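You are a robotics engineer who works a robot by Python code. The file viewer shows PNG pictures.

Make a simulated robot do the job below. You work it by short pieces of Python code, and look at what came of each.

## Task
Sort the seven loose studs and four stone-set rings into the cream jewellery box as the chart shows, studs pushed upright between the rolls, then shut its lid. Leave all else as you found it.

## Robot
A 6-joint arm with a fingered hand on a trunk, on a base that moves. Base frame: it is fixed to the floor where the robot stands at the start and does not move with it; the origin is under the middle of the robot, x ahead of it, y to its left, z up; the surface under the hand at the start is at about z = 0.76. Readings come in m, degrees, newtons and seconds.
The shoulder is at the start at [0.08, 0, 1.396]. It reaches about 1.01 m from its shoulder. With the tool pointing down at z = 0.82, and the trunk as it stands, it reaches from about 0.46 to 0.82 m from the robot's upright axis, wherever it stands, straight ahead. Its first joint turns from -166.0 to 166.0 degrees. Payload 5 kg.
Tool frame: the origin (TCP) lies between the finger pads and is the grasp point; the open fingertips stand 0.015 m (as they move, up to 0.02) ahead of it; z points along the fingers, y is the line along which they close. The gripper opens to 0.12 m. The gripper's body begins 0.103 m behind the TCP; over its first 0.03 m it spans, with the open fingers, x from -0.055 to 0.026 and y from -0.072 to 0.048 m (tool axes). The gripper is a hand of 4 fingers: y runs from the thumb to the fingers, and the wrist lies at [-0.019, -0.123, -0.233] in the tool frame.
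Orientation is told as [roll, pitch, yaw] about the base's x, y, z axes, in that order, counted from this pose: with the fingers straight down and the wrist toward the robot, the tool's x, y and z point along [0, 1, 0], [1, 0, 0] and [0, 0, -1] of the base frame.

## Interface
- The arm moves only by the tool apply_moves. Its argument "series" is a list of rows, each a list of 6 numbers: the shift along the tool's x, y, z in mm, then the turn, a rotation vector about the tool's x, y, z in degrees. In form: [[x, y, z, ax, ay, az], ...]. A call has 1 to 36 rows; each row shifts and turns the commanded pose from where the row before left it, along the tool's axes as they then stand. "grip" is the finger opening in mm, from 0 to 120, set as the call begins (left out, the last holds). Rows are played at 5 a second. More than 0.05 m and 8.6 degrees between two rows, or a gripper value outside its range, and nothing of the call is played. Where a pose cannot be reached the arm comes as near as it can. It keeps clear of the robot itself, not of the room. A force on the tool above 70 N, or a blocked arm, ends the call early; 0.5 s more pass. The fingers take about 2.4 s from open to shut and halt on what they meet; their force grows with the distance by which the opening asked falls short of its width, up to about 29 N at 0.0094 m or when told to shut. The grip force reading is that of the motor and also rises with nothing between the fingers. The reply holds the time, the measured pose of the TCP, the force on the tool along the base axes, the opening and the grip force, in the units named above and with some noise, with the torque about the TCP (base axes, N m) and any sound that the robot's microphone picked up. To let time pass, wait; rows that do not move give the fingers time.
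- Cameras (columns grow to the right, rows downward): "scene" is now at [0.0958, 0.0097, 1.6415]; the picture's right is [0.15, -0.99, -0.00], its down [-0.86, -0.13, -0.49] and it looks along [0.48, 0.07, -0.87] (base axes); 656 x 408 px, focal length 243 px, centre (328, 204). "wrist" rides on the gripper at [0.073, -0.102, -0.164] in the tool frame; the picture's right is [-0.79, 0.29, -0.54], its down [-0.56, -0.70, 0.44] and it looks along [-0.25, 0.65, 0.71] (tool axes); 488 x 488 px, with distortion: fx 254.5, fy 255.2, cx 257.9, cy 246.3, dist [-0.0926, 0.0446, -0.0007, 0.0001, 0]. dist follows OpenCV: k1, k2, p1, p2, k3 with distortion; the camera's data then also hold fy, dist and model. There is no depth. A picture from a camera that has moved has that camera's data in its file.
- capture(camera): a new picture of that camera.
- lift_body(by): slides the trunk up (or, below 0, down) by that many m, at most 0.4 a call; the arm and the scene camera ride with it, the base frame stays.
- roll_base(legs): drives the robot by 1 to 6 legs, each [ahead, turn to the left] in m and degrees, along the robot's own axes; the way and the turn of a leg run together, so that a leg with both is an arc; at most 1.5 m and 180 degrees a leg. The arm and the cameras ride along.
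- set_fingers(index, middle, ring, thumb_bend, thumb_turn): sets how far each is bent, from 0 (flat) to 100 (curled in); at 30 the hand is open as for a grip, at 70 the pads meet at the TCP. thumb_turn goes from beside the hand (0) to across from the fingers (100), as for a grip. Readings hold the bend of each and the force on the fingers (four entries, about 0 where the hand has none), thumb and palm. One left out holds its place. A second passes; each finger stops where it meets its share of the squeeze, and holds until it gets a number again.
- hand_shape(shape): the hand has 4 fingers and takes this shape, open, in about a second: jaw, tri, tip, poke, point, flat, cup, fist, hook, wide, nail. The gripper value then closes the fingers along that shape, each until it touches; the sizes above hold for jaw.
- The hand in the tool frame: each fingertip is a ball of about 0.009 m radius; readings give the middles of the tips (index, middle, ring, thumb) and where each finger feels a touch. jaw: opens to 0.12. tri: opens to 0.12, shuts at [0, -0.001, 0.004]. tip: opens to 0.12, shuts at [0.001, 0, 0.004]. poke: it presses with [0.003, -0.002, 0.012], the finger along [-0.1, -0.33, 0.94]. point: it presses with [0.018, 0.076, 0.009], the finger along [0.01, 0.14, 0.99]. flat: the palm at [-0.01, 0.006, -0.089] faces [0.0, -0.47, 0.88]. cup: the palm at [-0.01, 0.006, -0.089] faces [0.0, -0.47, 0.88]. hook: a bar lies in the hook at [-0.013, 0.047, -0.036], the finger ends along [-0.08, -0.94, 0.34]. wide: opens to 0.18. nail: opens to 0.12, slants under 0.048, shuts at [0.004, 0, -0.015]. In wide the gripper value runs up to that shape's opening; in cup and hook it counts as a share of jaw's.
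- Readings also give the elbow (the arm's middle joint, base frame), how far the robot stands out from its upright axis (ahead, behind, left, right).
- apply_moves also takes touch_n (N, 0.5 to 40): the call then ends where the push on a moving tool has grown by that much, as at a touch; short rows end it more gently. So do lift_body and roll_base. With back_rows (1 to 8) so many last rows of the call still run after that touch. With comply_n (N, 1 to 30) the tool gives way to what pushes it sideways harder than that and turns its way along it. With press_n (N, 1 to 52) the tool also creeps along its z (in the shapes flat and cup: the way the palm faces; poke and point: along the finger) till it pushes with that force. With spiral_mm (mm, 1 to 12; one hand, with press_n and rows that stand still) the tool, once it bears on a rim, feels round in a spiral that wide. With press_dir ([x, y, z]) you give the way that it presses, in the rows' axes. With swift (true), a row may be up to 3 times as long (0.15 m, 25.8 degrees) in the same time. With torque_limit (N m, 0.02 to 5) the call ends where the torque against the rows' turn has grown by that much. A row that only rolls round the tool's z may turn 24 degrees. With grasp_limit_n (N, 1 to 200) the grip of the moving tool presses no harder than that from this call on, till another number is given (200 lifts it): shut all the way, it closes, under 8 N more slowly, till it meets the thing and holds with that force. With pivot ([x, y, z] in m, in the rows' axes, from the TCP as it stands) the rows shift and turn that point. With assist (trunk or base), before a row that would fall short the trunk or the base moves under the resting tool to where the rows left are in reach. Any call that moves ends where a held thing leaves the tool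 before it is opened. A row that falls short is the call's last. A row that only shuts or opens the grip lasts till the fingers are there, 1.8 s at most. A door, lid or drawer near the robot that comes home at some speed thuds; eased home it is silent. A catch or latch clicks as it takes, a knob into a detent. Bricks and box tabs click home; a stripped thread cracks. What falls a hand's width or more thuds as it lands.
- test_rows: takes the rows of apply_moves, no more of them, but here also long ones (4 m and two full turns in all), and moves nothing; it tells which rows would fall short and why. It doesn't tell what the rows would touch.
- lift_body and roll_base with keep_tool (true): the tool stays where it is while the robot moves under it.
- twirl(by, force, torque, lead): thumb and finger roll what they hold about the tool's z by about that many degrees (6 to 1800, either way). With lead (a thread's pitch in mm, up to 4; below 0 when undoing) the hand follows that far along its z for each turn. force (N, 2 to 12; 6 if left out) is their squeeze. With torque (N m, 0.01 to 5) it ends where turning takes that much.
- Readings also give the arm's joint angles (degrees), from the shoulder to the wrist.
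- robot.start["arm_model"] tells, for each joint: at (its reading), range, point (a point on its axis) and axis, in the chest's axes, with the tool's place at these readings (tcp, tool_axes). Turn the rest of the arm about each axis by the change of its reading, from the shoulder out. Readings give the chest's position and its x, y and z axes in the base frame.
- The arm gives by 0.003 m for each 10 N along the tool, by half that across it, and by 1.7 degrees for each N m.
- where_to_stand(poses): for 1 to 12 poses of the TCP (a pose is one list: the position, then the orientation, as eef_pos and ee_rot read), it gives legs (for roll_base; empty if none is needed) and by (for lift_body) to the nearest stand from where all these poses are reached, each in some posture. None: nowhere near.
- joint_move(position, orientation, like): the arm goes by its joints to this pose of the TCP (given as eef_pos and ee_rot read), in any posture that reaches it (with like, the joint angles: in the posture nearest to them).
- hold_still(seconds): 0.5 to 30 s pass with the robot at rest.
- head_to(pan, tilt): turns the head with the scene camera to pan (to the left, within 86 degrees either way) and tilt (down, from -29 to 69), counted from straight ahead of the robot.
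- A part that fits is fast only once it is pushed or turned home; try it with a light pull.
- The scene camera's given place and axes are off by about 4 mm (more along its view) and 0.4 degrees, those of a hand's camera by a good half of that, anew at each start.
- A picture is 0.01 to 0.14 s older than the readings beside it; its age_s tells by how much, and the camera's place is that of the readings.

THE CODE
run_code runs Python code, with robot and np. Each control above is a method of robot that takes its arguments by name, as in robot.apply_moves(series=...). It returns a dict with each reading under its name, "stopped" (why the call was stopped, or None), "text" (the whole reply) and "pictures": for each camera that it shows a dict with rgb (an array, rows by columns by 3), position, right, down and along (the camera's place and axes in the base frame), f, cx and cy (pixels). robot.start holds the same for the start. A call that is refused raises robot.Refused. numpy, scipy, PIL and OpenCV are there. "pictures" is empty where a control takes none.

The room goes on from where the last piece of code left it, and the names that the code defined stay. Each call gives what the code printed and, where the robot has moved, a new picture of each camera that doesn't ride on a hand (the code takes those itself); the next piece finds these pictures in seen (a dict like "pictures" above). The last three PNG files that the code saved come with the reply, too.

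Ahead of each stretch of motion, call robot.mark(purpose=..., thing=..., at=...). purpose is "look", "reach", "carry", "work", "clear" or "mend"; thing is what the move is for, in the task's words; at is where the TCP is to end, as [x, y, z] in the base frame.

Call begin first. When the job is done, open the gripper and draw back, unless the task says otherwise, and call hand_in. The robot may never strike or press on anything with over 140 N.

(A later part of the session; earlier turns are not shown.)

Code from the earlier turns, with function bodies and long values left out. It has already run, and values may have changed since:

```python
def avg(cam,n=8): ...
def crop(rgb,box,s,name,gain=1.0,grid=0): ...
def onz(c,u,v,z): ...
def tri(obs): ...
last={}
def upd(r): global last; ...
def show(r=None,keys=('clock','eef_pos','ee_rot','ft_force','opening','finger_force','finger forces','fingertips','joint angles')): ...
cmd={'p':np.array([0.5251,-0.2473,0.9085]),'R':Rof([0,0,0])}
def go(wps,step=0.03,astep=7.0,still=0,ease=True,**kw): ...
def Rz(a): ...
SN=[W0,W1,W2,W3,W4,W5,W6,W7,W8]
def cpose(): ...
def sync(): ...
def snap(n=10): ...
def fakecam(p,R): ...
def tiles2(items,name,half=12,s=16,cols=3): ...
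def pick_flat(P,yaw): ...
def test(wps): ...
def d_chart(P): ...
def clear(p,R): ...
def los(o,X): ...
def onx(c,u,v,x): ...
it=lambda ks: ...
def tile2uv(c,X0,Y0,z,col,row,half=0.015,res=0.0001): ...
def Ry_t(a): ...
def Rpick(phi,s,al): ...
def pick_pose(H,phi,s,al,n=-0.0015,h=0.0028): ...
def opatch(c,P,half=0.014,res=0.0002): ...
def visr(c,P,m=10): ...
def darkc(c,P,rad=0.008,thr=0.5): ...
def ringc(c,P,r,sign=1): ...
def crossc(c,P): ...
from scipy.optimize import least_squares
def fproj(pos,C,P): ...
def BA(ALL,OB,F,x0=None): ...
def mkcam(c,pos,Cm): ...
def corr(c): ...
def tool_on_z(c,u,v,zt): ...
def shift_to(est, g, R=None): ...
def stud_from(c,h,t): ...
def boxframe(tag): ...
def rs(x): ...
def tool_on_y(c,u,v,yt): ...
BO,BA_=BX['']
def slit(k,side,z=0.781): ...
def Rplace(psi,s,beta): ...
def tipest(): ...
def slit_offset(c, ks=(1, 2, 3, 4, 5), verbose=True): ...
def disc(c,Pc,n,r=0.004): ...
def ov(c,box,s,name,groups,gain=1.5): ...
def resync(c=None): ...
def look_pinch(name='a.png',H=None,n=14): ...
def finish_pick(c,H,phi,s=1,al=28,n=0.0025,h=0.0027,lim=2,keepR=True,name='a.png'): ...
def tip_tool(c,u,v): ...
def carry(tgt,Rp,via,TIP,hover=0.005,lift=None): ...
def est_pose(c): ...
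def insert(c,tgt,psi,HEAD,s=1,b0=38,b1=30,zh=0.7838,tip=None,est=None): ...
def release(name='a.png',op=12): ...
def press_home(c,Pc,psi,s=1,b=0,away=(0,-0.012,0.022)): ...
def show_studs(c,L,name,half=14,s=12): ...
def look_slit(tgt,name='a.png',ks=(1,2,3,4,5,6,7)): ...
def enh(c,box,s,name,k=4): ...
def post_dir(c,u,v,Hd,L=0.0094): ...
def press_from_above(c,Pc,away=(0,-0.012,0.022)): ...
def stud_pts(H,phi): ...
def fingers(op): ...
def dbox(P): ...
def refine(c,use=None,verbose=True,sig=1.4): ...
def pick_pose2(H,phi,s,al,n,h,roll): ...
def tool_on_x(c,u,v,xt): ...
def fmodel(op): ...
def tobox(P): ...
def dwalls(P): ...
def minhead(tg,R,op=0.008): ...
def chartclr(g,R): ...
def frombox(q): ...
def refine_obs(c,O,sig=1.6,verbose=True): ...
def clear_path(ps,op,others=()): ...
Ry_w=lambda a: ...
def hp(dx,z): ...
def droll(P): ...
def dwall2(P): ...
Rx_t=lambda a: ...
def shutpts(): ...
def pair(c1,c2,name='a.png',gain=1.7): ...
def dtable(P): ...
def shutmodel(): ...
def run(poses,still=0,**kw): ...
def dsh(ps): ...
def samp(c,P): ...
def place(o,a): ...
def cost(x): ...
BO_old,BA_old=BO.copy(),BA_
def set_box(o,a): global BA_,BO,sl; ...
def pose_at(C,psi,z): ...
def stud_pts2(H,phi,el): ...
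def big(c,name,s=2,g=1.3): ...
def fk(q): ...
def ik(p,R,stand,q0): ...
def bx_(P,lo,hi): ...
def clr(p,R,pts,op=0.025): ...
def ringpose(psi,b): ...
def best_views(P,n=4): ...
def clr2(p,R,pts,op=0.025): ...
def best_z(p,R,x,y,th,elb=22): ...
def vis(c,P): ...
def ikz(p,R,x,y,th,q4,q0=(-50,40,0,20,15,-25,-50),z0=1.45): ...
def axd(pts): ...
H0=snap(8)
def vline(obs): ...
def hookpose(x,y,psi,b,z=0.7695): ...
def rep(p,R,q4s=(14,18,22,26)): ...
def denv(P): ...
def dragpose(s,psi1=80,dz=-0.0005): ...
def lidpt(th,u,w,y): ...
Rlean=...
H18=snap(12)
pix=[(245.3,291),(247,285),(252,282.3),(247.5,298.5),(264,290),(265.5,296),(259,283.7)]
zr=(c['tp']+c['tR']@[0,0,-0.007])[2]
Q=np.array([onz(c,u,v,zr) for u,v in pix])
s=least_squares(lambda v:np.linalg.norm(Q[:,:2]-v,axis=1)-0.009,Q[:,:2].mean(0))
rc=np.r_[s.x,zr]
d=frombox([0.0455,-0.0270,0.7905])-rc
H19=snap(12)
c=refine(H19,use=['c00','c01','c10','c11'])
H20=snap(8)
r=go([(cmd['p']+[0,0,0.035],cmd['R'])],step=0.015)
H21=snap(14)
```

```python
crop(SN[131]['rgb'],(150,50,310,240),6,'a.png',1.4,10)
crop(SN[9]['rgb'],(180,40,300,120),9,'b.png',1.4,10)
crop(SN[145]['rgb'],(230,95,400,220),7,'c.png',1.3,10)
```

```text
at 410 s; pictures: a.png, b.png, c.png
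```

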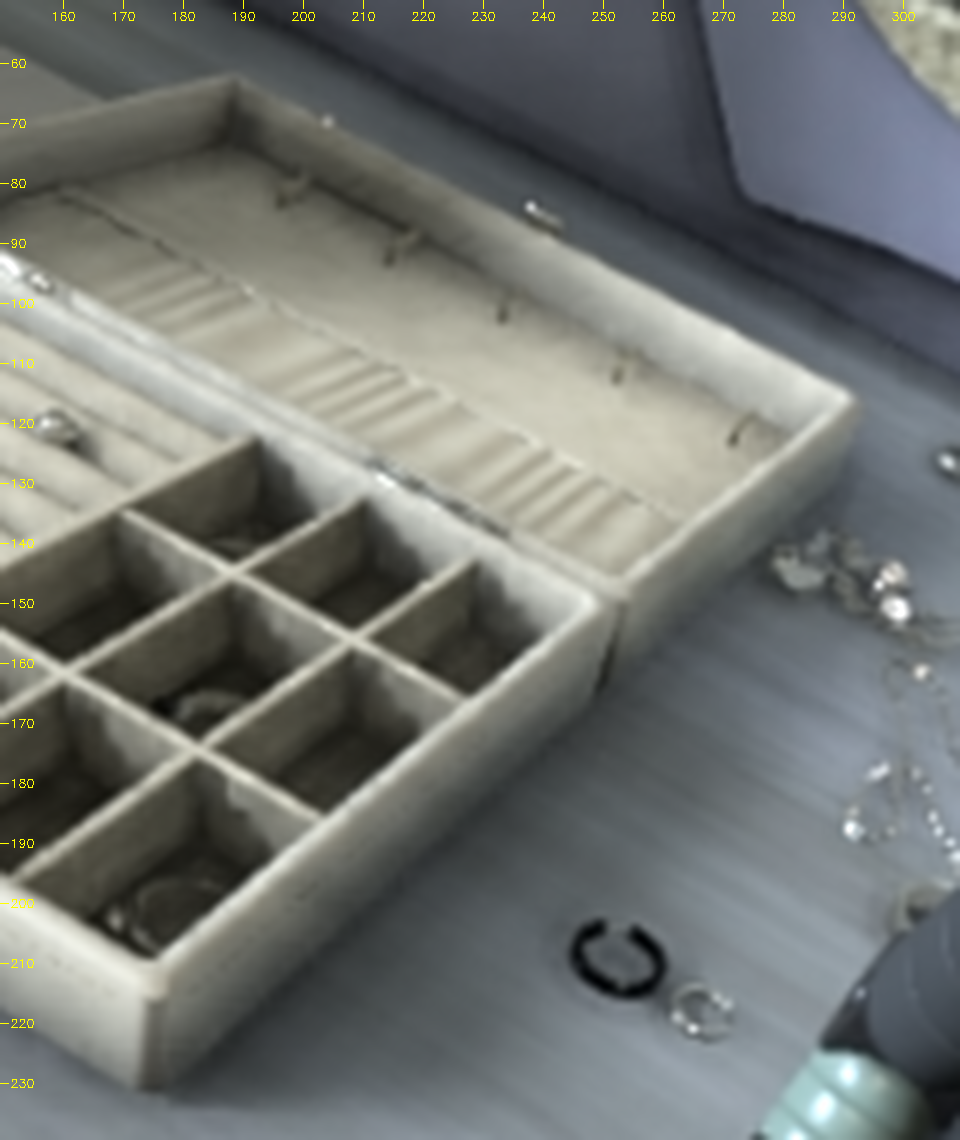

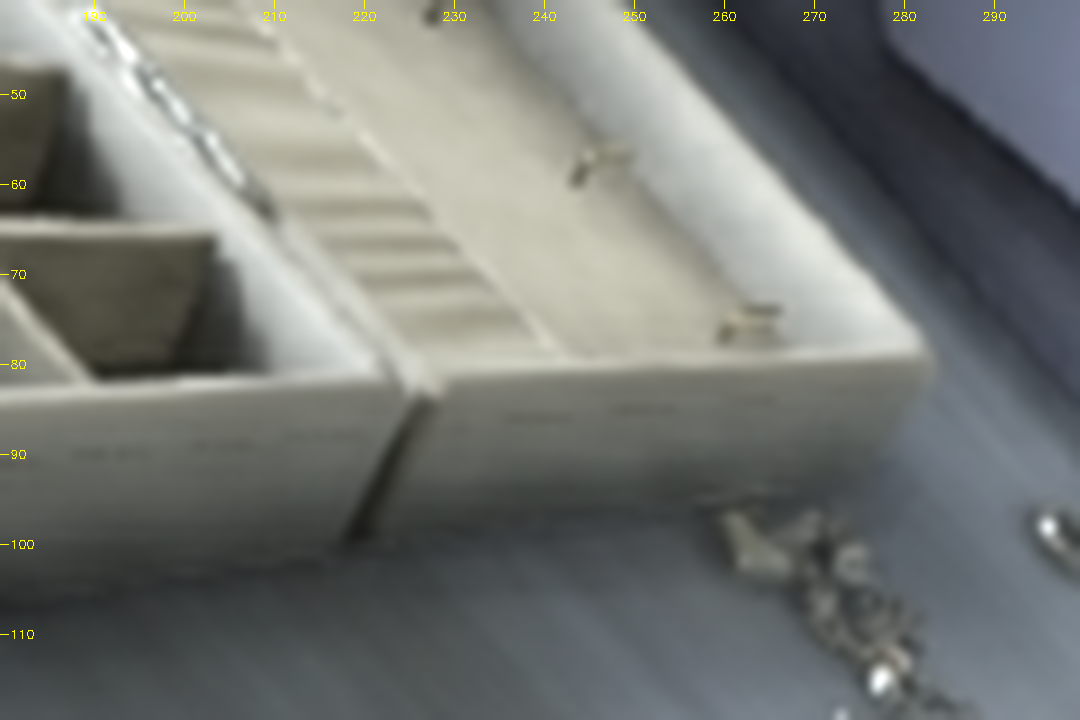

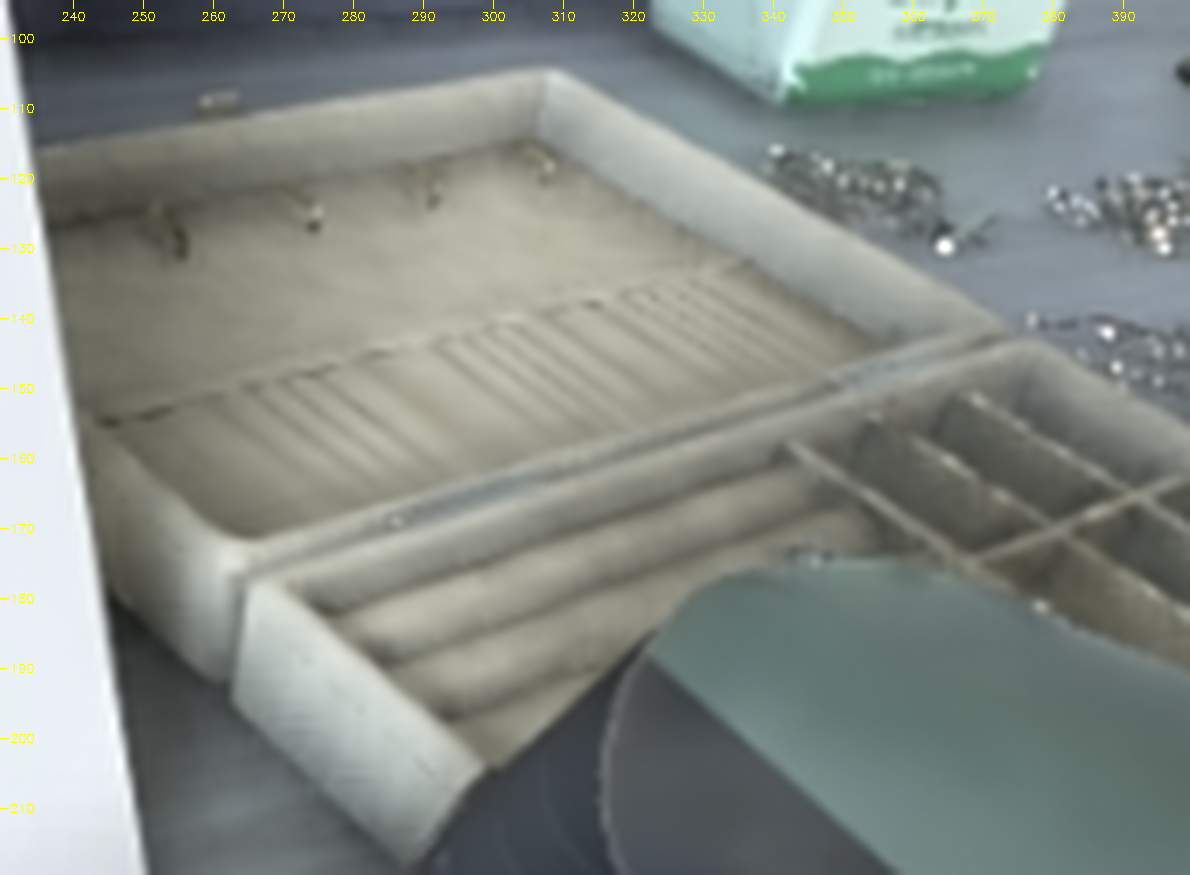

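```python
def toold(P): q=(np.atleast_2d(P)-BO_old)@Rz(BA_old); q[:,2]=np.atleast_2d(P)[:,2]; return q[0].round(4)
C={i:refine(SN[i],use=['bd','bh','r2'],verbose=False) for i in (131,145,99,133,147)}; C[24]=corr(SN[24])
for n,o in dict(FR=[(131,291.5,116),(145,308.5,104.5),(99,263,102)],FR2=[(131,291.5,116),(145,308.5,104.5),(24,294,378)],FL=[(131,188,62),(24,143,229)],HR=[(131,252,148.5),(145,373,142),(99,315,181)],HL=[(145,263.5,177),(99,157,197),(133,406,146)],clasp=[(131,240,84.5),(145,260.8,108),(99,202,87)],frontR=[(131,175,215),(145,470.5,198)]).items():
    P,e=tri([(C[i],u,v) for i,u,v in o]); print(n,toold(P),e)
c=C[131]; print('front right bottom',toold(onz(c,174.5,231,0.76)),'hinge bottom',toold(onz(c,249,165.5,0.76)))
c=refine(H21,use=['c00','c01','c10','c11']); c0=refine(H0,use=['c00','c01','c10','c11'])
for n,a,b in (('hinge L',(245.5,165),(210,269.5)),('front L',(124,116),(116.5,327)),('front R',(68,318),(222,471))):
    P,e=tri([(c,*a),(c0,*b)]); print(n,tobox(P).round(4),e)
```

```text
FR [ 0.2267 -0.0412  0.7847] [array([ 0.4, -1.2]), array([1.3, 2.3]), array([-1. , -1.9])]
FR2 [ 0.2264 -0.0424  0.7854] [array([ 1.1, -1.2]), array([2.1, 2. ]), array([-1.8, -4.4])]
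FL [0.2252 0.1647 0.7842] [array([0.4, 0. ]), array([-0.7, -0.1])]
HR [ 0.0769 -0.0426  0.787 ] [array([ 0.4, -2.1]), array([0.9, 4.1]), array([ 0.1, -2.8])]
HL [0.0737 0.158  0.7836] [array([-8. , -0.7]), array([10.6,  0.2]), array([-2.1,  0.2])]
clasp [0.2266 0.0611 0.7896] [array([-0.1, -0.1]), array([0.1, 1. ]), array([ 0.2, -1.2])]
frontR [-0.0706 -0.0474  0.7922] [array([ 5.4, -6.8]), array([1.9, 6. ])]
front right bottom [-0.0714 -0.0434  0.76  ] hinge bottom [ 0.0769 -0.0458  0.76  ]
refine ['c00', 'c01', 'c10', 'c11'] [-0.35 -0.83  0.15 -0.01  0.   -0.  ] [-0.1 -0.  -0.1 -0.   0.1  0.   0.1  0. ]
refine ['c00', 'c01'] [ 1.4  -0.55  0.31 -0.01 -0.03  0.  ] [ 0.1  0.   0.  -0. ]
hinge L [[0.0747 0.1625 0.786 ]] [array([ 0., -0.]), array([-0.,  0.])]
front L [[-0.0742  0.1645  0.7838]] [array([-1.5, -0.2]), array([ 1. , -0.9])]
front R [[-0.0732 -0.0435  0.7855]] [array([ 1.9, -0.5]), array([-0.4,  1.1])]
at 410 s; pictures: none, as the robot has not moved
```

```python
HINGE=np.array([0.0755,0.785]); LL=0.151; YL=0.040
PT=np.array([0.0015,0,0.004])   # pinch point of shape tip in the tool
def pinchpose(th,lam,psi,w=0.010,u=LL-0.003):
    R=Rlean(psi,lam); return lidpt(th,u,w,YL)-R@PT,R
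def lam1(th): return float(np.interp(th,[0,70,90,100,112],[3,69,83,86,88]))
TB=np.array([0,-0.037,0.003])  # thumb ball at opening 55
def thumbpose(th,lam,psi,u=0.133,w=0.0,tb=None):
    R=Rlean(psi,lam); return lidpt(th,u,w,YL)-R@(TB if tb is None else tb),R
ST=(0.0725,-0.0975,-0.6)
for z in (1.44,1.48):
    q=np.array([-10,30,0,50,0,-30,0.]); print('trunk',z)
    for th in (0,10,20,30,40,55,70,90,100,112):
        p,R=pinchpose(th,lam1(th),10.3); q,e,pts=ik(p,R,(*ST,z),q); print('  ',th,round(lam1(th)),round(e,1),q.round(0),'elbow',pts[3].round(2),'wrist',pts[5].round(3))
    for th,lam in ((120,82),(135,72),(150,62),(165,55),(175,50)):
        p,R=thumbpose(th,lam,10.3); q,e,pts=ik(p,R,(*ST,z),q); print('  ',th,lam,round(e,1),q.round(0),'elbow',pts[3].round(2),'wrist',pts[5].round(3))
```

```text
trunk 1.44
   0 3 0.0 [-10.  27.   0.  55.   1. -42.  -1.] elbow [ 0.37 -0.06  1.09] wrist [ 0.693 -0.01   1.005]
   10 12 0.0 [-10.  20.   0.  66.   1. -36.  -2.] elbow [ 0.33 -0.07  1.07] wrist [ 0.657 -0.016  1.006]
   20 22 0.0 [-10.  14.   0.  73.   2. -29.  -2.] elbow [ 0.29 -0.08  1.05] wrist [ 0.621 -0.022  1.   ]
   30 31 0.0 [-10.   9.   0.  78.   3. -19.  -3.] elbow [ 0.25 -0.08  1.04] wrist [ 0.586 -0.028  0.989]
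   40 41 0.0 [-10.   5.   0.  81.   8.  -8.  -8.] elbow [ 0.22 -0.09  1.04] wrist [ 0.554 -0.033  0.972]
   55 55 0.0 [-10.  -1.   0.  81.  -5.  12.   4.] elbow [ 0.19 -0.09  1.03] wrist [ 0.511 -0.039  0.936]
   70 69 0.0 [-10.  -3.   0.  75.  -1.  34.   1.] elbow [ 0.17 -0.1   1.03] wrist [ 0.477 -0.043  0.891]
   90 83 0.0 [-11.  -4.   0.  66.  -0.  58.   0.] elbow [ 0.16 -0.1   1.03] wrist [ 0.442 -0.046  0.84 ]
   100 86 0.0 [-11.  -5.   0.  65.   0.  63.  -0.] elbow [ 0.15 -0.1   1.03] wrist [ 0.422 -0.048  0.826]
   112 88 0.0 [-12.  -7.   0.  64.   1.  69.  -1.] elbow [ 0.14 -0.1   1.03] wrist [ 0.395 -0.051  0.811]
   120 82 0.0 [-13. -14.   0.  77.   2.  56.  -2.] elbow [ 0.09 -0.11  1.04] wrist [ 0.371 -0.052  0.848]
   135 72 0.0 [-13. -20.   0.  86.   3.  43.  -3.] elbow [ 0.05 -0.12  1.04] wrist [ 0.338 -0.056  0.87 ]
   150 62 0.0 [-14. -24.   0.  91.   6.  32.  -6.] elbow [ 0.03 -0.13  1.05] wrist [ 0.319 -0.058  0.886]
   165 55 0.0 [-15. -24.   0.  91.   9.  25.  -8.] elbow [ 0.02 -0.13  1.05] wrist [ 0.312 -0.059  0.884]
   175 50 0.0 [-15. -24.   0.  91.  11.  21. -10.] elbow [ 0.03 -0.13  1.05] wrist [ 0.314 -0.058  0.882]
trunk 1.48
   0 3 0.0 [-10.  30.   0.  43.   1. -32.  -2.] elbow [ 0.38 -0.06  1.15] wrist [ 0.693 -0.01   1.005]
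   10 12 0.0 [-10.  22.   0.  56.   2. -28.  -2.] elbow [ 0.34 -0.07  1.12] wrist [ 0.657 -0.016  1.006]
   20 22 0.0 [-10.  16.   0.  64.   3. -21.  -3.] elbow [ 0.3  -0.07  1.1 ] wrist [ 0.621 -0.022  1.   ]
   30 31 0.0 [-10.  10.   0.  69.   5. -12.  -5.] elbow [ 0.26 -0.08  1.09] wrist [ 0.586 -0.028  0.989]
   40 41 0.0 [-10.   6.   0.  72.  66.  -1. -66.] elbow [ 0.23 -0.09  1.08] wrist [ 0.554 -0.033  0.972]
   55 55 0.0 [-10.   2.   0.  71.  -3.  19.   3.] elbow [ 0.2  -0.09  1.07] wrist [ 0.511 -0.039  0.936]
   70 69 0.0 [-10.   0.   0.  64.  -1.  42.   1.] elbow [ 0.19 -0.09  1.07] wrist [ 0.477 -0.043  0.891]
   90 83 0.0 [-11.   1.   0.  53.  -0.  67.   0.] elbow [ 0.2  -0.09  1.07] wrist [ 0.442 -0.046  0.84 ]
   100 86 0.0 [-11.  -0.   0.  51.   0.  73.  -0.] elbow [ 0.19 -0.09  1.07] wrist [ 0.422 -0.048  0.826]
   112 88 0.0 [-12.  -2.   0.  49.   1.  78.  -1.] elbow [ 0.18 -0.09  1.07] wrist [ 0.395 -0.051  0.811]
   120 82 0.0 [-13. -10.   0.  66.   2.  64.  -2.] elbow [ 0.12 -0.11  1.07] wrist [ 0.371 -0.052  0.848]
   135 72 0.0 [-13. -17.   0.  76.   3.  50.  -3.] elbow [ 0.07 -0.12  1.08] wrist [ 0.338 -0.056  0.87 ]
   150 62 0.0 [-14. -21.   0.  82.   5.  38.  -5.] elbow [ 0.05 -0.12  1.09] wrist [ 0.319 -0.058  0.886]
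   165 55 0.0 [-15. -21.   0.  82.   7.  32.  -6.] elbow [ 0.04 -0.13  1.09] wrist [ 0.312 -0.059  0.884]
   175 50 0.0 [-15. -21.   0.  81.   8.  27.  -7.] elbow [ 0.05 -0.12  1.09] wrist [ 0.314 -0.058  0.882]
at 410 s; pictures: none, as the robot has not moved
```

```python
sync()
for xw in (0.56,0.53,0.50,0.47,0.44):
    R=Rlean(10,10); p=np.array([xw,-0.02,0.80]); q,e,pts=ik(p,R,(*ST,1.40),[-10,0,0,100,0,-60,0])
    print(xw,q.round(0),pts[3].round(3),test([([0.62,-0.02,0.85],R),(p,R)]).split('\n')[0][:260])
```

```text
0.56 [ -8. -18.   0. 116.   3. -51.  -4.] [ 0.065 -0.109  1.001] would fall short: row 2 (row 2: the arm would meet the robot's body; short by 0.01 m and 0.0 degrees; the last pose is in reach with the trunk moved by -0.1 m; with assist the robot looks for a place from which the rows are in reach)
0.53 [ -9. -22.   0. 119.   2. -49.  -3.] [ 0.036 -0.115  1.008] would fall short: row 2 (row 2: the arm would meet the robot's body; short by 0.041 m and 0.0 degrees; the last pose is in reach with the trunk moved by -0.15 m; with assist the robot looks for a place from which the rows are in reach)
0.5 [-10. -27.   0. 121.   1. -48.  -1.] [ 0.007 -0.122  1.019] would fall short: row 2 (row 2: the arm would meet the robot's body; short by 0.071 m and 0.0 degrees; no clear posture reaches the last pose from here; it does with the base -0.1 m ahead and 0.0 to the left; it does with the tool turned by [-5.0, 30.0, 0.0] d
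0.47 [-11. -31.   0. 124.  -1. -46.   1.] [-0.021 -0.132  1.031] would fall short: row 2 (row 2: the arm would meet the robot's body; short by 0.1 m and 0.0 degrees; no clear posture reaches the last pose from here; it does with the base -0.1 m ahead and 0.0 to the left; it does with the tool turned by [-5.0, 30.0, 0.0] deg
0.44 [-14. -35.   0. 126.  -3. -43.   5.] [-0.047 -0.145  1.046] would fall short: row 2 (row 2: the arm would meet the robot's body; short by 0.13 m and 0.0 degrees; no clear posture reaches the last pose from here; it does with the base -0.1 m ahead and 0.0 to the left and the trunk moved by -0.15; it does with the tool t
at 410 s; pictures: scene
```

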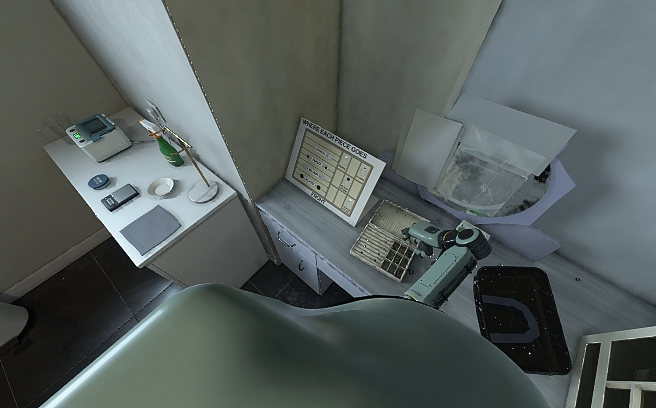

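```python
for z in (1.495,1.505):
    q=np.array([-10,30,0,50,0,-30,0.]); print('trunk',z)
    for th in (0,112):
        p,R=pinchpose(th,lam1(th),10.3); q,e,pts=ik(p,R,(*ST,z),q if th==0 else [-12,0,0,45,0,80,0]); print('  ',th,round(lam1(th)),round(e,1),q.round(0),'elbow',pts[3].round(3),'wrist',pts[5].round(3))
    for psi in (10.3,25):
      for th,lam,u in ((135,80,0.133),(150,74,0.133),(165,68,0.133),(175,64,0.135),(178,62,0.165)):
        p,R=thumbpose(th,lam,psi,u); q,e,pts=ik(p,R,(*ST,z),q); print('  ',psi,th,lam,round(e,1),q.round(0),'elbow',pts[3].round(3),'wrist',pts[5].round(3))
```

```text
trunk 1.495
   0 3 0.0 [-10.  32.   0.  36.   1. -28.  -2.] elbow [ 0.396 -0.058  1.169] wrist [ 0.693 -0.01   1.005]
   112 88 0.0 [-12.   1.   0.  41.   1.  83.  -1.] elbow [ 0.199 -0.089  1.089] wrist [ 0.395 -0.051  0.811]
   10.3 135 80 0.0 [-13. -11.   0.  60.   2.  68.  -2.] elbow [ 0.116 -0.106  1.088] wrist [ 0.341 -0.056  0.835]
   10.3 150 74 0.0 [-14. -13.   0.  61.   3.  63.  -3.] elbow [ 0.097 -0.112  1.09 ] wrist [ 0.317 -0.059  0.834]
   10.3 165 68 0.0 [-15. -14.   0.  61.   4.  59.  -3.] elbow [ 0.091 -0.114  1.091] wrist [ 0.304 -0.06   0.828]
   10.3 175 64 0.0 [-15. -14.   0.  59.   5.  56.  -4.] elbow [ 0.093 -0.114  1.091] wrist [ 0.299 -0.061  0.823]
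   10.3 178 62 0.0 [-17. -18.   0.  62.   7.  55.  -5.] elbow [ 0.068 -0.123  1.096] wrist [ 0.27  -0.064  0.826]
   25 135 80 0.0 [  4.  -8.   0.  57. -27.  73.  23.] elbow [ 0.134 -0.097  1.086] wrist [ 0.365 -0.114  0.835]
   25 150 74 0.0 [  5. -11.   0.  59. -31.  69.  24.] elbow [ 0.114 -0.094  1.088] wrist [ 0.342 -0.118  0.834]
   25 165 68 0.0 [  6. -12.   0.  59. -34.  65.  25.] elbow [ 0.108 -0.093  1.089] wrist [ 0.328 -0.12   0.828]
   25 175 64 0.0 [  7. -12.   0.  57. -36.  63.  25.] elbow [ 0.109 -0.093  1.088] wrist [ 0.323 -0.12   0.823]
   25 178 62 0.0 [  9. -15.   0.  61. -40.  62.  27.] elbow [ 0.083 -0.086  1.092] wrist [ 0.294 -0.123  0.826]
trunk 1.505
   0 3 0.0 [-10.  34.   0.  31.   2. -24.  -2.] elbow [ 0.407 -0.057  1.188] wrist [ 0.693 -0.01   1.005]
   112 88 0.0 [-12.   4.   0.  35.   1.  87.  -1.] elbow [ 0.218 -0.085  1.101] wrist [ 0.395 -0.051  0.811]
   10.3 135 80 0.0 [-13.  -9.   0.  56.   2.  70.  -2.] elbow [ 0.126 -0.104  1.097] wrist [ 0.341 -0.056  0.835]
   10.3 150 74 0.0 [-14. -12.   0.  58.   3.  65.  -3.] elbow [ 0.107 -0.109  1.099] wrist [ 0.317 -0.059  0.834]
   10.3 165 68 0.0 [-15. -13.   0.  57.   4.  61.  -3.] elbow [ 0.102 -0.111  1.099] wrist [ 0.304 -0.06   0.828]
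   10.3 175 64 0.0 [-15. -13.   0.  55.   5.  58.  -3.] elbow [ 0.103 -0.111  1.099] wrist [ 0.299 -0.061  0.823]
   10.3 178 62 0.0 [-17. -16.   0.  59.   7.  57.  -5.] elbow [ 0.078 -0.12   1.103] wrist [ 0.27  -0.064  0.826]
   25 135 80 0.0 [  4.  -7.   0.  53. -27.  75.  22.] elbow [ 0.145 -0.098  1.096] wrist [ 0.365 -0.114  0.835]
   25 150 74 0.0 [  5.  -9.   0.  56. -31.  71.  23.] elbow [ 0.124 -0.095  1.097] wrist [ 0.342 -0.118  0.834]
   25 165 68 0.0 [  6. -10.   0.  55. -34.  67.  24.] elbow [ 0.119 -0.094  1.097] wrist [ 0.328 -0.12   0.828]
   25 175 64 0.0 [  7. -10.   0.  53. -35.  65.  24.] elbow [ 0.12  -0.094  1.097] wrist [ 0.323 -0.12   0.823]
   25 178 62 0.0 [  9. -14.   0.  57. -39.  64.  26.] elbow [ 0.093 -0.088  1.101] wrist [ 0.294 -0.123  0.826]
at 410 s; pictures: none, as the robot has not moved
```

```python
pL,RL=pinchpose(0,3,10.3); print(pL)
robot.mark(purpose='reach',thing='lid',at=[float(v) for v in pL])
r=upd(robot.lift_body(by=0.105)); r=upd(robot.hand_shape(shape='tip')); sync(); show(keys=('eef_pos','opening','fingertips','chest position'))
print(test([(pL+[-0.02,0,0.08],RL),(pL+[0,0,0.04],RL),(pL,RL)]))
r=go([(pL+[-0.015,0,0.085],RL),(pL+[0,0,0.035],RL)],step=0.02,astep=5.5,grip=24,still=1); show(keys=('eef_pos','ee_rot','opening','fingertips','joint angles','chest position'))
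H22=snap(10); c=corr(H22)
rim=[lidpt(0,LL,0,y) for y in np.arange(-0.04,0.17,0.02)]+[lidpt(0,LL-0.006,0,y) for y in np.arange(-0.04,0.17,0.02)]
ov(c,(100,150,380,430),3.5,'a.png',[((255,0,0),rim),((0,255,0),[lidpt(0,LL,-0.005,0.061),lidpt(0,LL-0.003,0,YL)]),((0,255,255),[lidpt(0,LL-0.006,0.02,y) for y in np.arange(-0.04,0.17,0.02)])],1.3)
```

```text
[0.8219 0.0335 0.779 ]
stopped: None {'eef_pos': [0.657, -0.0498, 0.9232], 'opening': 0.1134, 'fingertips': [[0.0001, 0.067, 0.0035], [-0.0112, -0.0044, -0.0564], [-0.0325, -0.0079, -0.0664], [0.0014, -0.0677, 0.0022]], 'chest position': [0.0718, -0.0962, 1.5031]}
every row is in reach
fingertips at the last pose, as now bent (base frame): [[0.889, 0.045, 0.779], [0.817, 0.021, 0.835], [0.817, -0.001, 0.845], [0.754, 0.021, 0.773]]
stopped: None {'eef_pos': [0.8215, 0.0332, 0.8142], 'ee_rot': [0.1, -2.6, 10.1], 'opening': 0.025, 'fingertips': [[0.0013, 0.0213, 0.0051], [-0.0116, -0.004, -0.0541], [-0.0325, -0.0079, -0.0664], [0.0002, -0.0234, 0.0034]], 'joint angles': [-9.8, 28.7, 0.0, 46.8, 1.1, -35.9, -1.5], 'chest position': [0.072, -0.0962, 1.5031]}
at 417 s; pictures: scene, a.png
```

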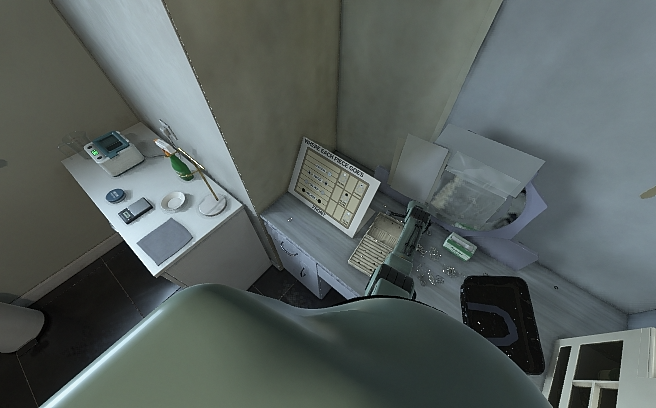

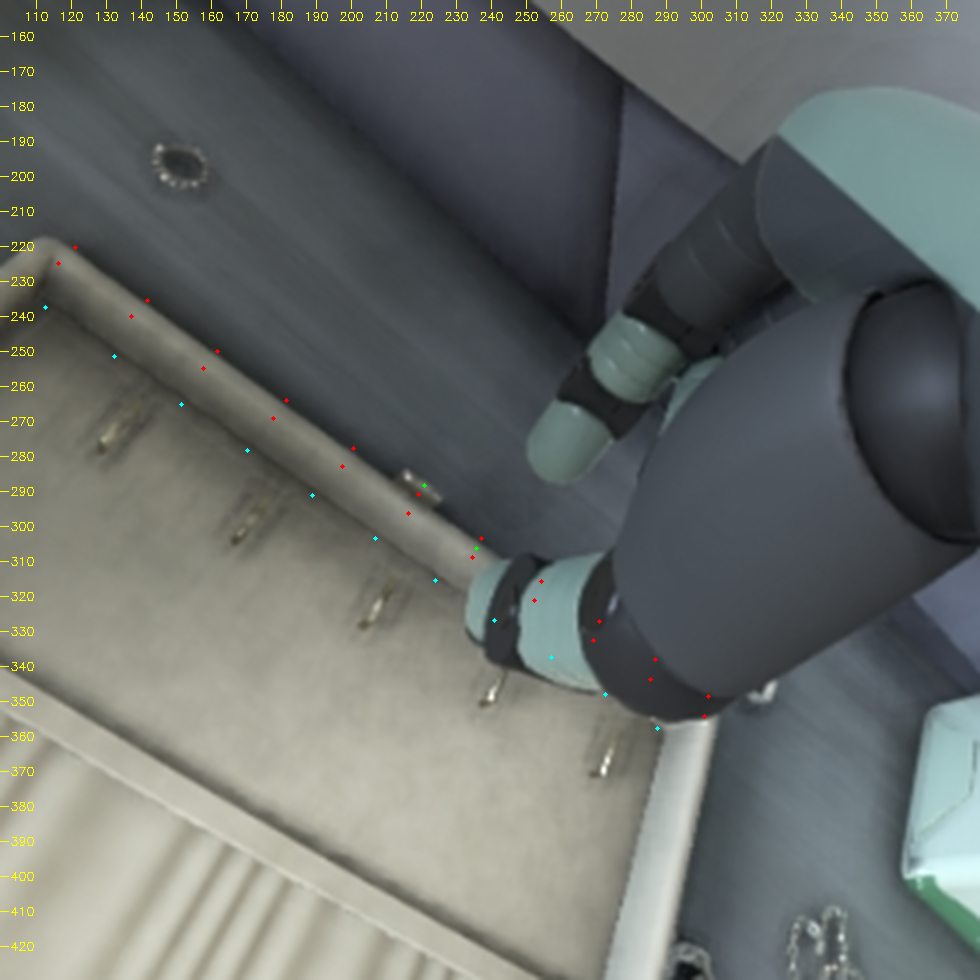

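```python
pL,RL=pinchpose(0,3,10.3,w=0.008)
r=go([(pL+[0,0,0.006],RL)],step=0.012,still=0); 
r=go([(pL,RL)],step=0.002,ease=False,touch_n=1.5); show(keys=('eef_pos','ft_force','finger forces','touch'))
if r['stopped']: r=go([(cmd['p']+[0,0,0.001],RL)],ease=False)
r=run([],still=3,grip=0,grasp_limit_n=5); show(keys=('eef_pos','ee_rot','ft_force','opening','finger forces','touch','fingertips','joint angles')); print(r.get('mean force'))
H23=snap(10); c=corr(H23)
ov(c,(160,200,340,380),5,'a.png',[((255,0,0),rim)],1.3)
```

```text
STOP stopped in row 3: the force on the tool changed by as much as was asked; the commanded pose now lies on the row's line, as far along as the tool got
stopped: stopped in row 3: the force on the tool changed by as much as was asked; the commanded pose now lies on the row's line, as far along as the tool got {'eef_pos': [0.8207, 0.0334, 0.7859], 'ft_force': [0.6, 0.0, -0.1], 'finger forces': [0.0, 0.0, 0.0, 0.1, 0.4, 0.0], 'touch': [None, None, None, [0.004, -0.0276, 0.0166]]}
stopped: None {'eef_pos': [0.8219, 0.0334, 0.7859], 'ee_rot': [0.3, -3.0, 10.0], 'ft_force': [-0.6, 0.6, -0.1], 'opening': 0.0017, 'finger forces': [4.5, 0.1, 0.1, 0.1, 5.5, 0.0], 'touch': [[0.0028, 0.0042, 0.0055], None, None, [-0.0005, -0.0015, 0.0038]], 'fingertips': [[0.0025, 0.0115, 0.0053], [-0.0112, -0.0049, -0.0653], [-0.0327, -0.0085, -0.0728], [-0.0003, -0.0096, 0.0034]], 'joint angles': [-9.6, 31.8, 0.0, 36.0, 1.8, -27.7, -2.2]}
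[-0.48, 0.23, 0.15]
at 422 s; pictures: scene, a.png
```

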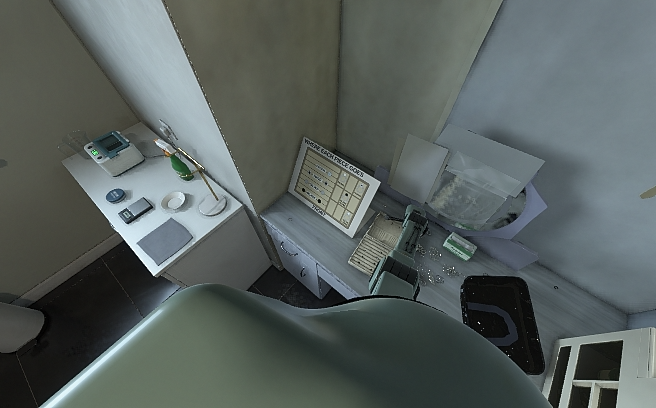

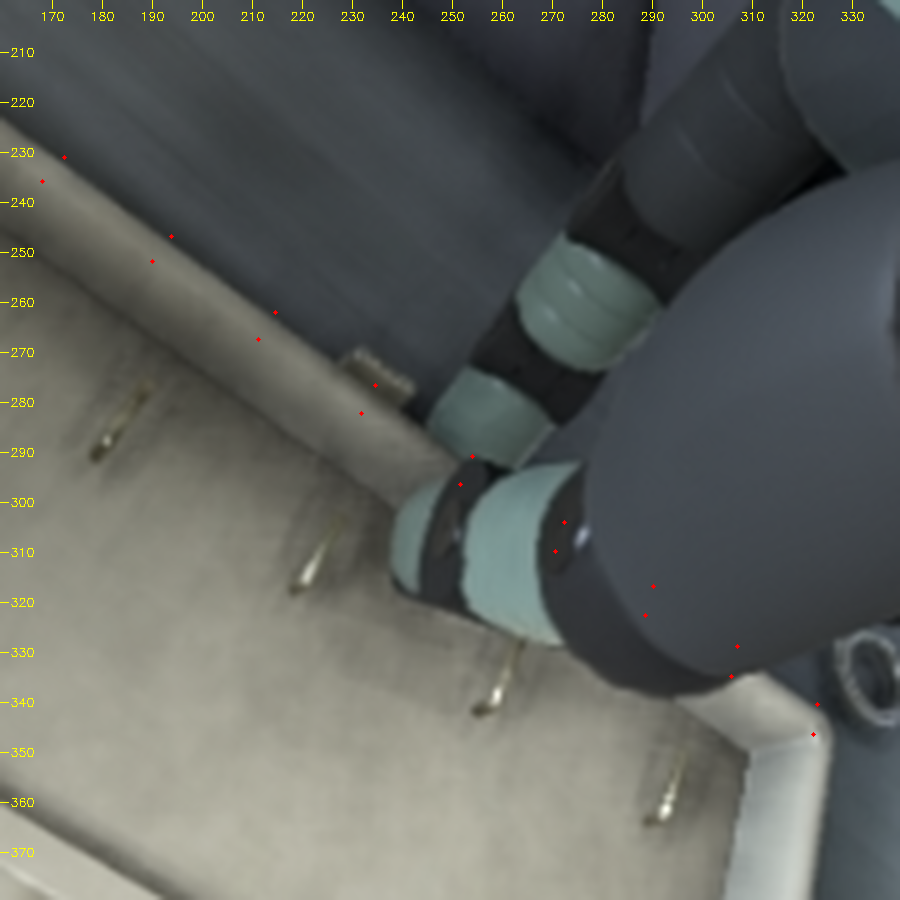

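```python
pc=cmd['p']+cmd['R']@PT; qb=tobox(pc)[0]; U0=qb[0]-HINGE[0]; W0_=HINGE[1]-qb[2]; YL=qb[1]; print(U0,W0_,YL)
def lam1(th): return float(np.interp(th,[0,72,85,95,109],[3,75,84,87,88]))
def psi1(th): return float(np.interp(th,[0,25,45,109],[10.3,9.6,9.7,11]))
def P1(th): return pinchpose(th,lam1(th),psi1(th),w=W0_,u=U0)
ST=(0.072,-0.0962,-0.6); q=np.array(last['joint angles'])
for th in np.r_[0:60:5,70,90,109]:
    p,R=P1(th); q,e,pts=ik(p,R,(*ST,1.503),q); print(th,round(e,1),q.round(0))
print(test([P1(t) for t in np.arange(5,110,5.2)]))
```

```text
0.1468459701576733 0.002971255424618624 0.03919710282646827
0 0.0 [-10.  32.   0.  36.   2. -28.  -2.]
5 0.0 [-10.  26.   0.  45.   2. -27.  -2.]
10 0.0 [-10.  22.   0.  52.   2. -24.  -2.]
15 0.0 [-10.  19.   0.  57.   2. -21.  -2.]
20 0.0 [-10.  16.   0.  61.   2. -16.  -2.]
25 0.0 [-10.  13.   0.  63.   2. -11.  -2.]
30 0.0 [-10.  10.   0.  65.   3.  -6.  -3.]
35 0.0 [-10.   8.   0.  66. -36.   1.  36.]
40 0.0 [-10.   6.   0.  67.  -3.   7.   3.]
45 0.0 [-10.   5.   0.  66.  -1.  14.   1.]
50 0.0 [-10.   4.   0.  65.  -1.  21.   1.]
55 0.0 [-10.   3.   0.  63.  -1.  29.   1.]
70 0.0 [-10.   4.   0.  51.  -1.  55.   1.]
90 0.0 [-10.   7.   0.  35.  -1.  80.   1.]
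109 0.0 [-11.   4.   0.  35.  -1.  86.   1.]
every row is in reach
fingertips at the last pose, as now bent (base frame): [[0.632, 0.014, 0.935], [0.564, -0.013, 0.923], [0.561, -0.036, 0.919], [0.631, 0.011, 0.914]]
at 422 s; pictures: scene
```

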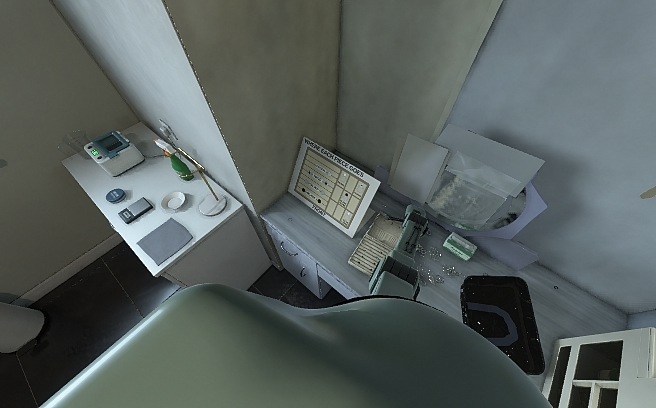

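```python
def psi1(th): return float(np.interp(th,[0,20,45,109],[10.3,9.3,9.3,11]))
robot.mark(purpose='work',thing='lid',at=[float(v) for v in P1(109)[0]])
r=run([P1(t) for t in (1.5,4,7.5,11.5,16,20)],still=2); show(keys=('eef_pos','ee_rot','ft_force','opening','finger forces','touch','fingertips','joint angles')); print(r.get('mean force'))
H24=snap(8); c=corr(H24)
def rimpts(th): return [lidpt(th,LL,0,y) for y in np.arange(-0.04,0.17,0.02)]+[lidpt(th,u,0,y) for u in np.arange(0,0.15,0.02) for y in (-0.044,0.164)]
ov(c,(0,120,400,488),2.5,'a.png',[((255,0,0),rimpts(20))],1.3)
```

```text
stopped: None {'eef_pos': [0.8126, 0.0327, 0.8357], 'ee_rot': [-0.1, -23.1, 9.6], 'ft_force': [0.1, -0.7, -0.8], 'opening': 0.0016, 'finger forces': [4.5, 0.0, 0.1, 0.0, 5.1, 0.0], 'touch': [[0.0038, 0.004, 0.0048], None, None, [-0.0001, -0.0023, 0.0042]], 'fingertips': [[0.0025, 0.0115, 0.0053], [-0.0103, -0.0025, -0.0665], [-0.0336, -0.0065, -0.0756], [-0.0003, -0.0096, 0.0034]], 'joint angles': [-10.1, 15.6, 0.0, 60.6, -0.4, -16.1, 0.2]}
[-0.15, -0.56, 0.02]
at 423 s; pictures: scene, a.png
```

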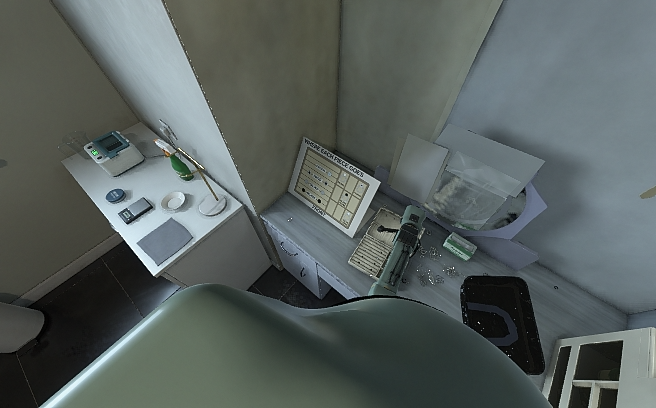

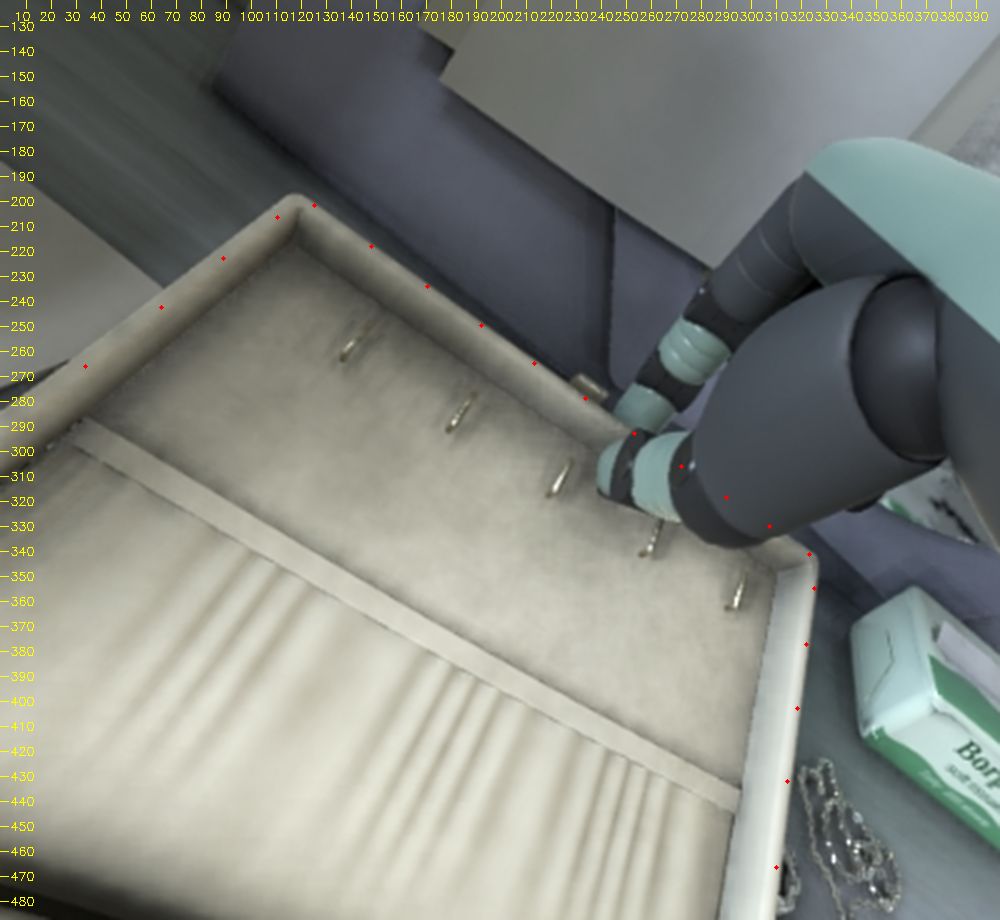

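```python
r=run([P1(t) for t in (23,27.5,32.5,38,43,48,53,58,63,68,73,78,82,85)],still=2); show(keys=('eef_pos','ee_rot','ft_force','opening','finger forces','touch','fingertips','joint angles')); print(r.get('mean force'))
H25=snap(8); c=corr(H25)
base=[frombox([x,y,0.785]) for x in np.arange(-0.0755,0.076,0.0151) for y in (-0.044,0.164)]
ov(c,(0,120,400,488),2.5,'a.png',[((255,0,0),rimpts(85)),((0,255,0),[P for P in base if vis(c,P)] or [lidpt(85,0.1,0,0.05)])],1.3)
S12=avg('scene',8); ov(S12,(330,190,470,310),7,'b.png',[((255,0,0),rimpts(85)),((0,255,0),base)],1.3)
```

```text
stopped: None {'eef_pos': [0.6872, 0.0175, 0.9323], 'ee_rot': [2.0, -84.0, 8.1], 'ft_force': [0.7, -0.4, 0.5], 'opening': 0.0009, 'finger forces': [4.5, 0.0, 0.0, 0.0, 4.0, 0.0], 'touch': [[0.0019, 0.0036, 0.005], None, None, [0.0002, -0.002, 0.0044]], 'fingertips': [[0.0025, 0.0115, 0.0053], [-0.0103, -0.0025, -0.0665], [-0.0336, -0.0065, -0.0756], [-0.0003, -0.0096, 0.0034]], 'joint angles': [-10.6, 7.9, 0.0, 36.1, -0.1, 77.1, 0.3]}
[0.07, -0.74, 1.64]
at 427 s; pictures: scene, a.png, b.png
```

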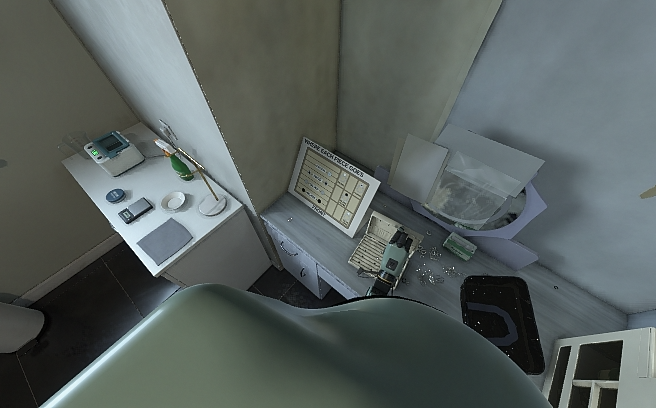

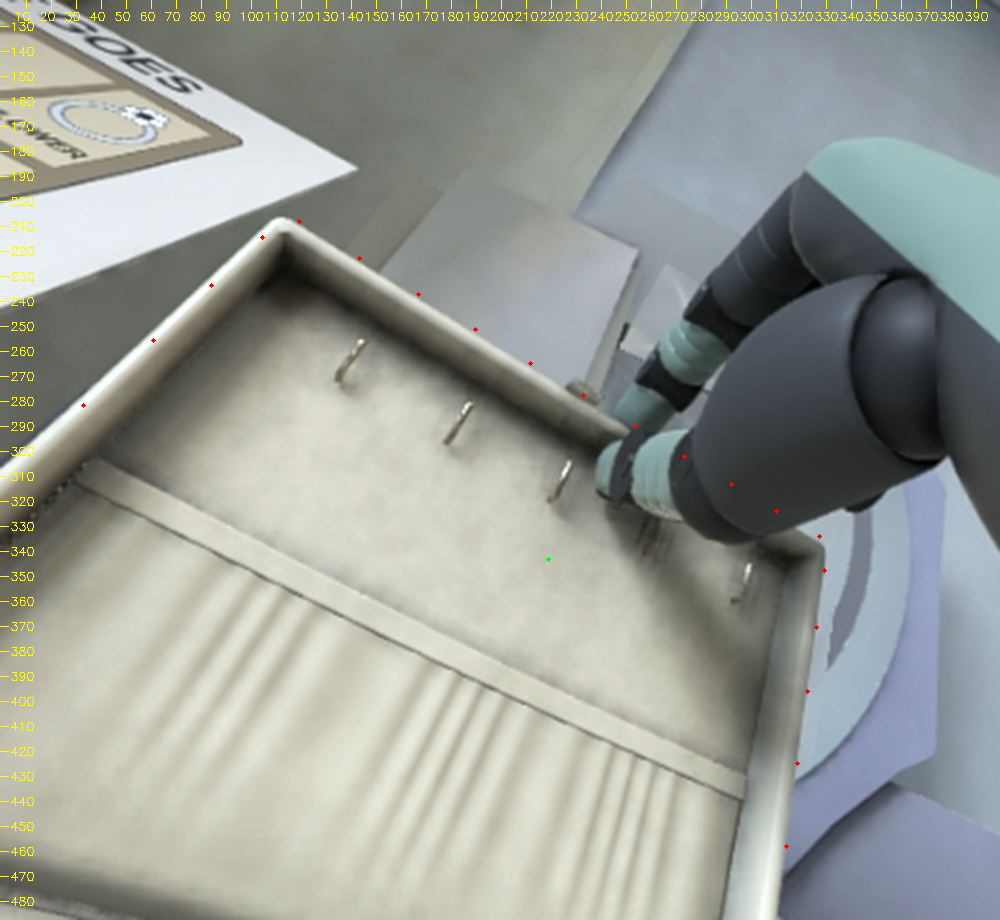

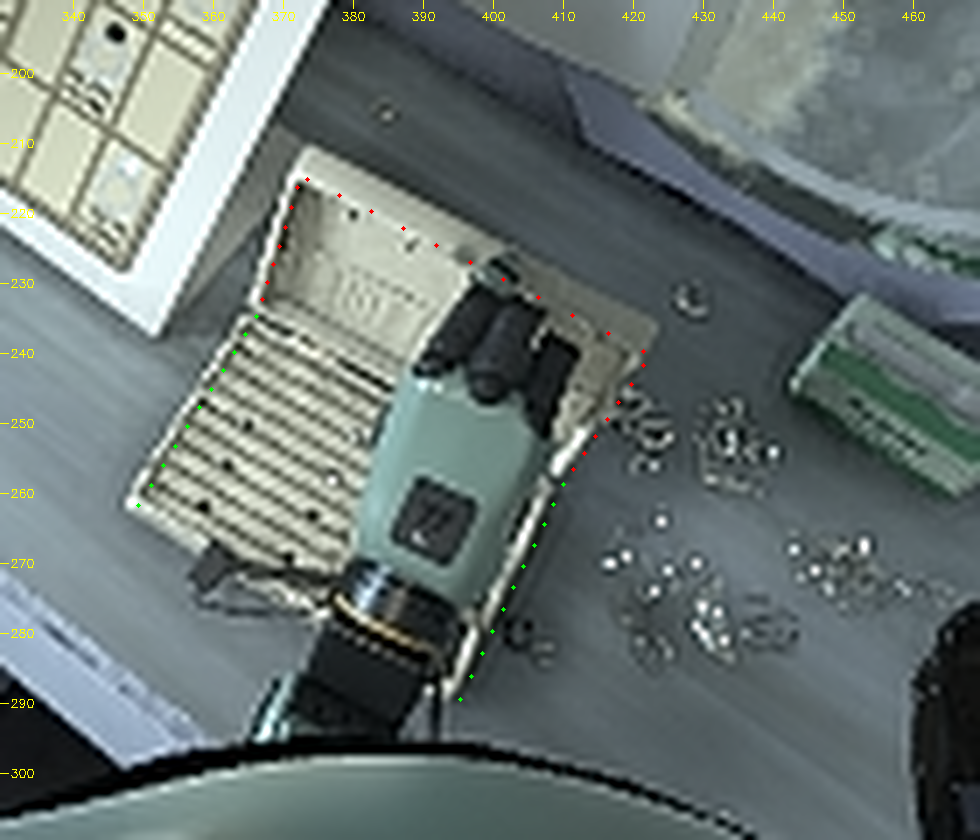

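```python
def lam1(th): return float(np.interp(th,[0,72,85,95,105,113],[3,75,84,87.5,89,89]))
r=run([P1(t) for t in (87.5,91.5,96,100.5,105,109,112,113)],still=2); show(keys=('eef_pos','ee_rot','ft_force','opening','finger forces','touch','fingertips','joint angles','elbow')); print(r.get('mean force'))
H26=snap(8); c=corr(H26)
ov(c,(0,120,400,488),2.5,'a.png',[((255,0,0),rimpts(113))],1.3)
S13=avg('scene',8); ov(S13,(330,190,470,310),7,'b.png',[((255,0,0),rimpts(113)),((0,255,0),base)],1.3)
```

```text
stopped: None {'eef_pos': [0.6165, 0.0102, 0.922], 'ee_rot': [0.6, -89.1, 10.5], 'ft_force': [-0.4, -0.6, 2.2], 'opening': 0.0008, 'finger forces': [6.3, 0.1, 0.1, 0.0, 3.9, 0.0], 'touch': [[0.0018, 0.0048, 0.0085], None, None, [0.0007, -0.0023, 0.0041]], 'fingertips': [[0.0025, 0.0115, 0.0053], [-0.0103, -0.0025, -0.0665], [-0.0336, -0.0065, -0.0756], [0.0002, -0.0119, 0.0039]], 'joint angles': [-10.7, 5.2, 0.0, 30.5, -0.7, 90.5, 0.5], 'elbow': [0.224, -0.0841, 1.1005]}
[-0.5, -0.94, 1.65]
at 429 s; pictures: scene, a.png, b.png
```

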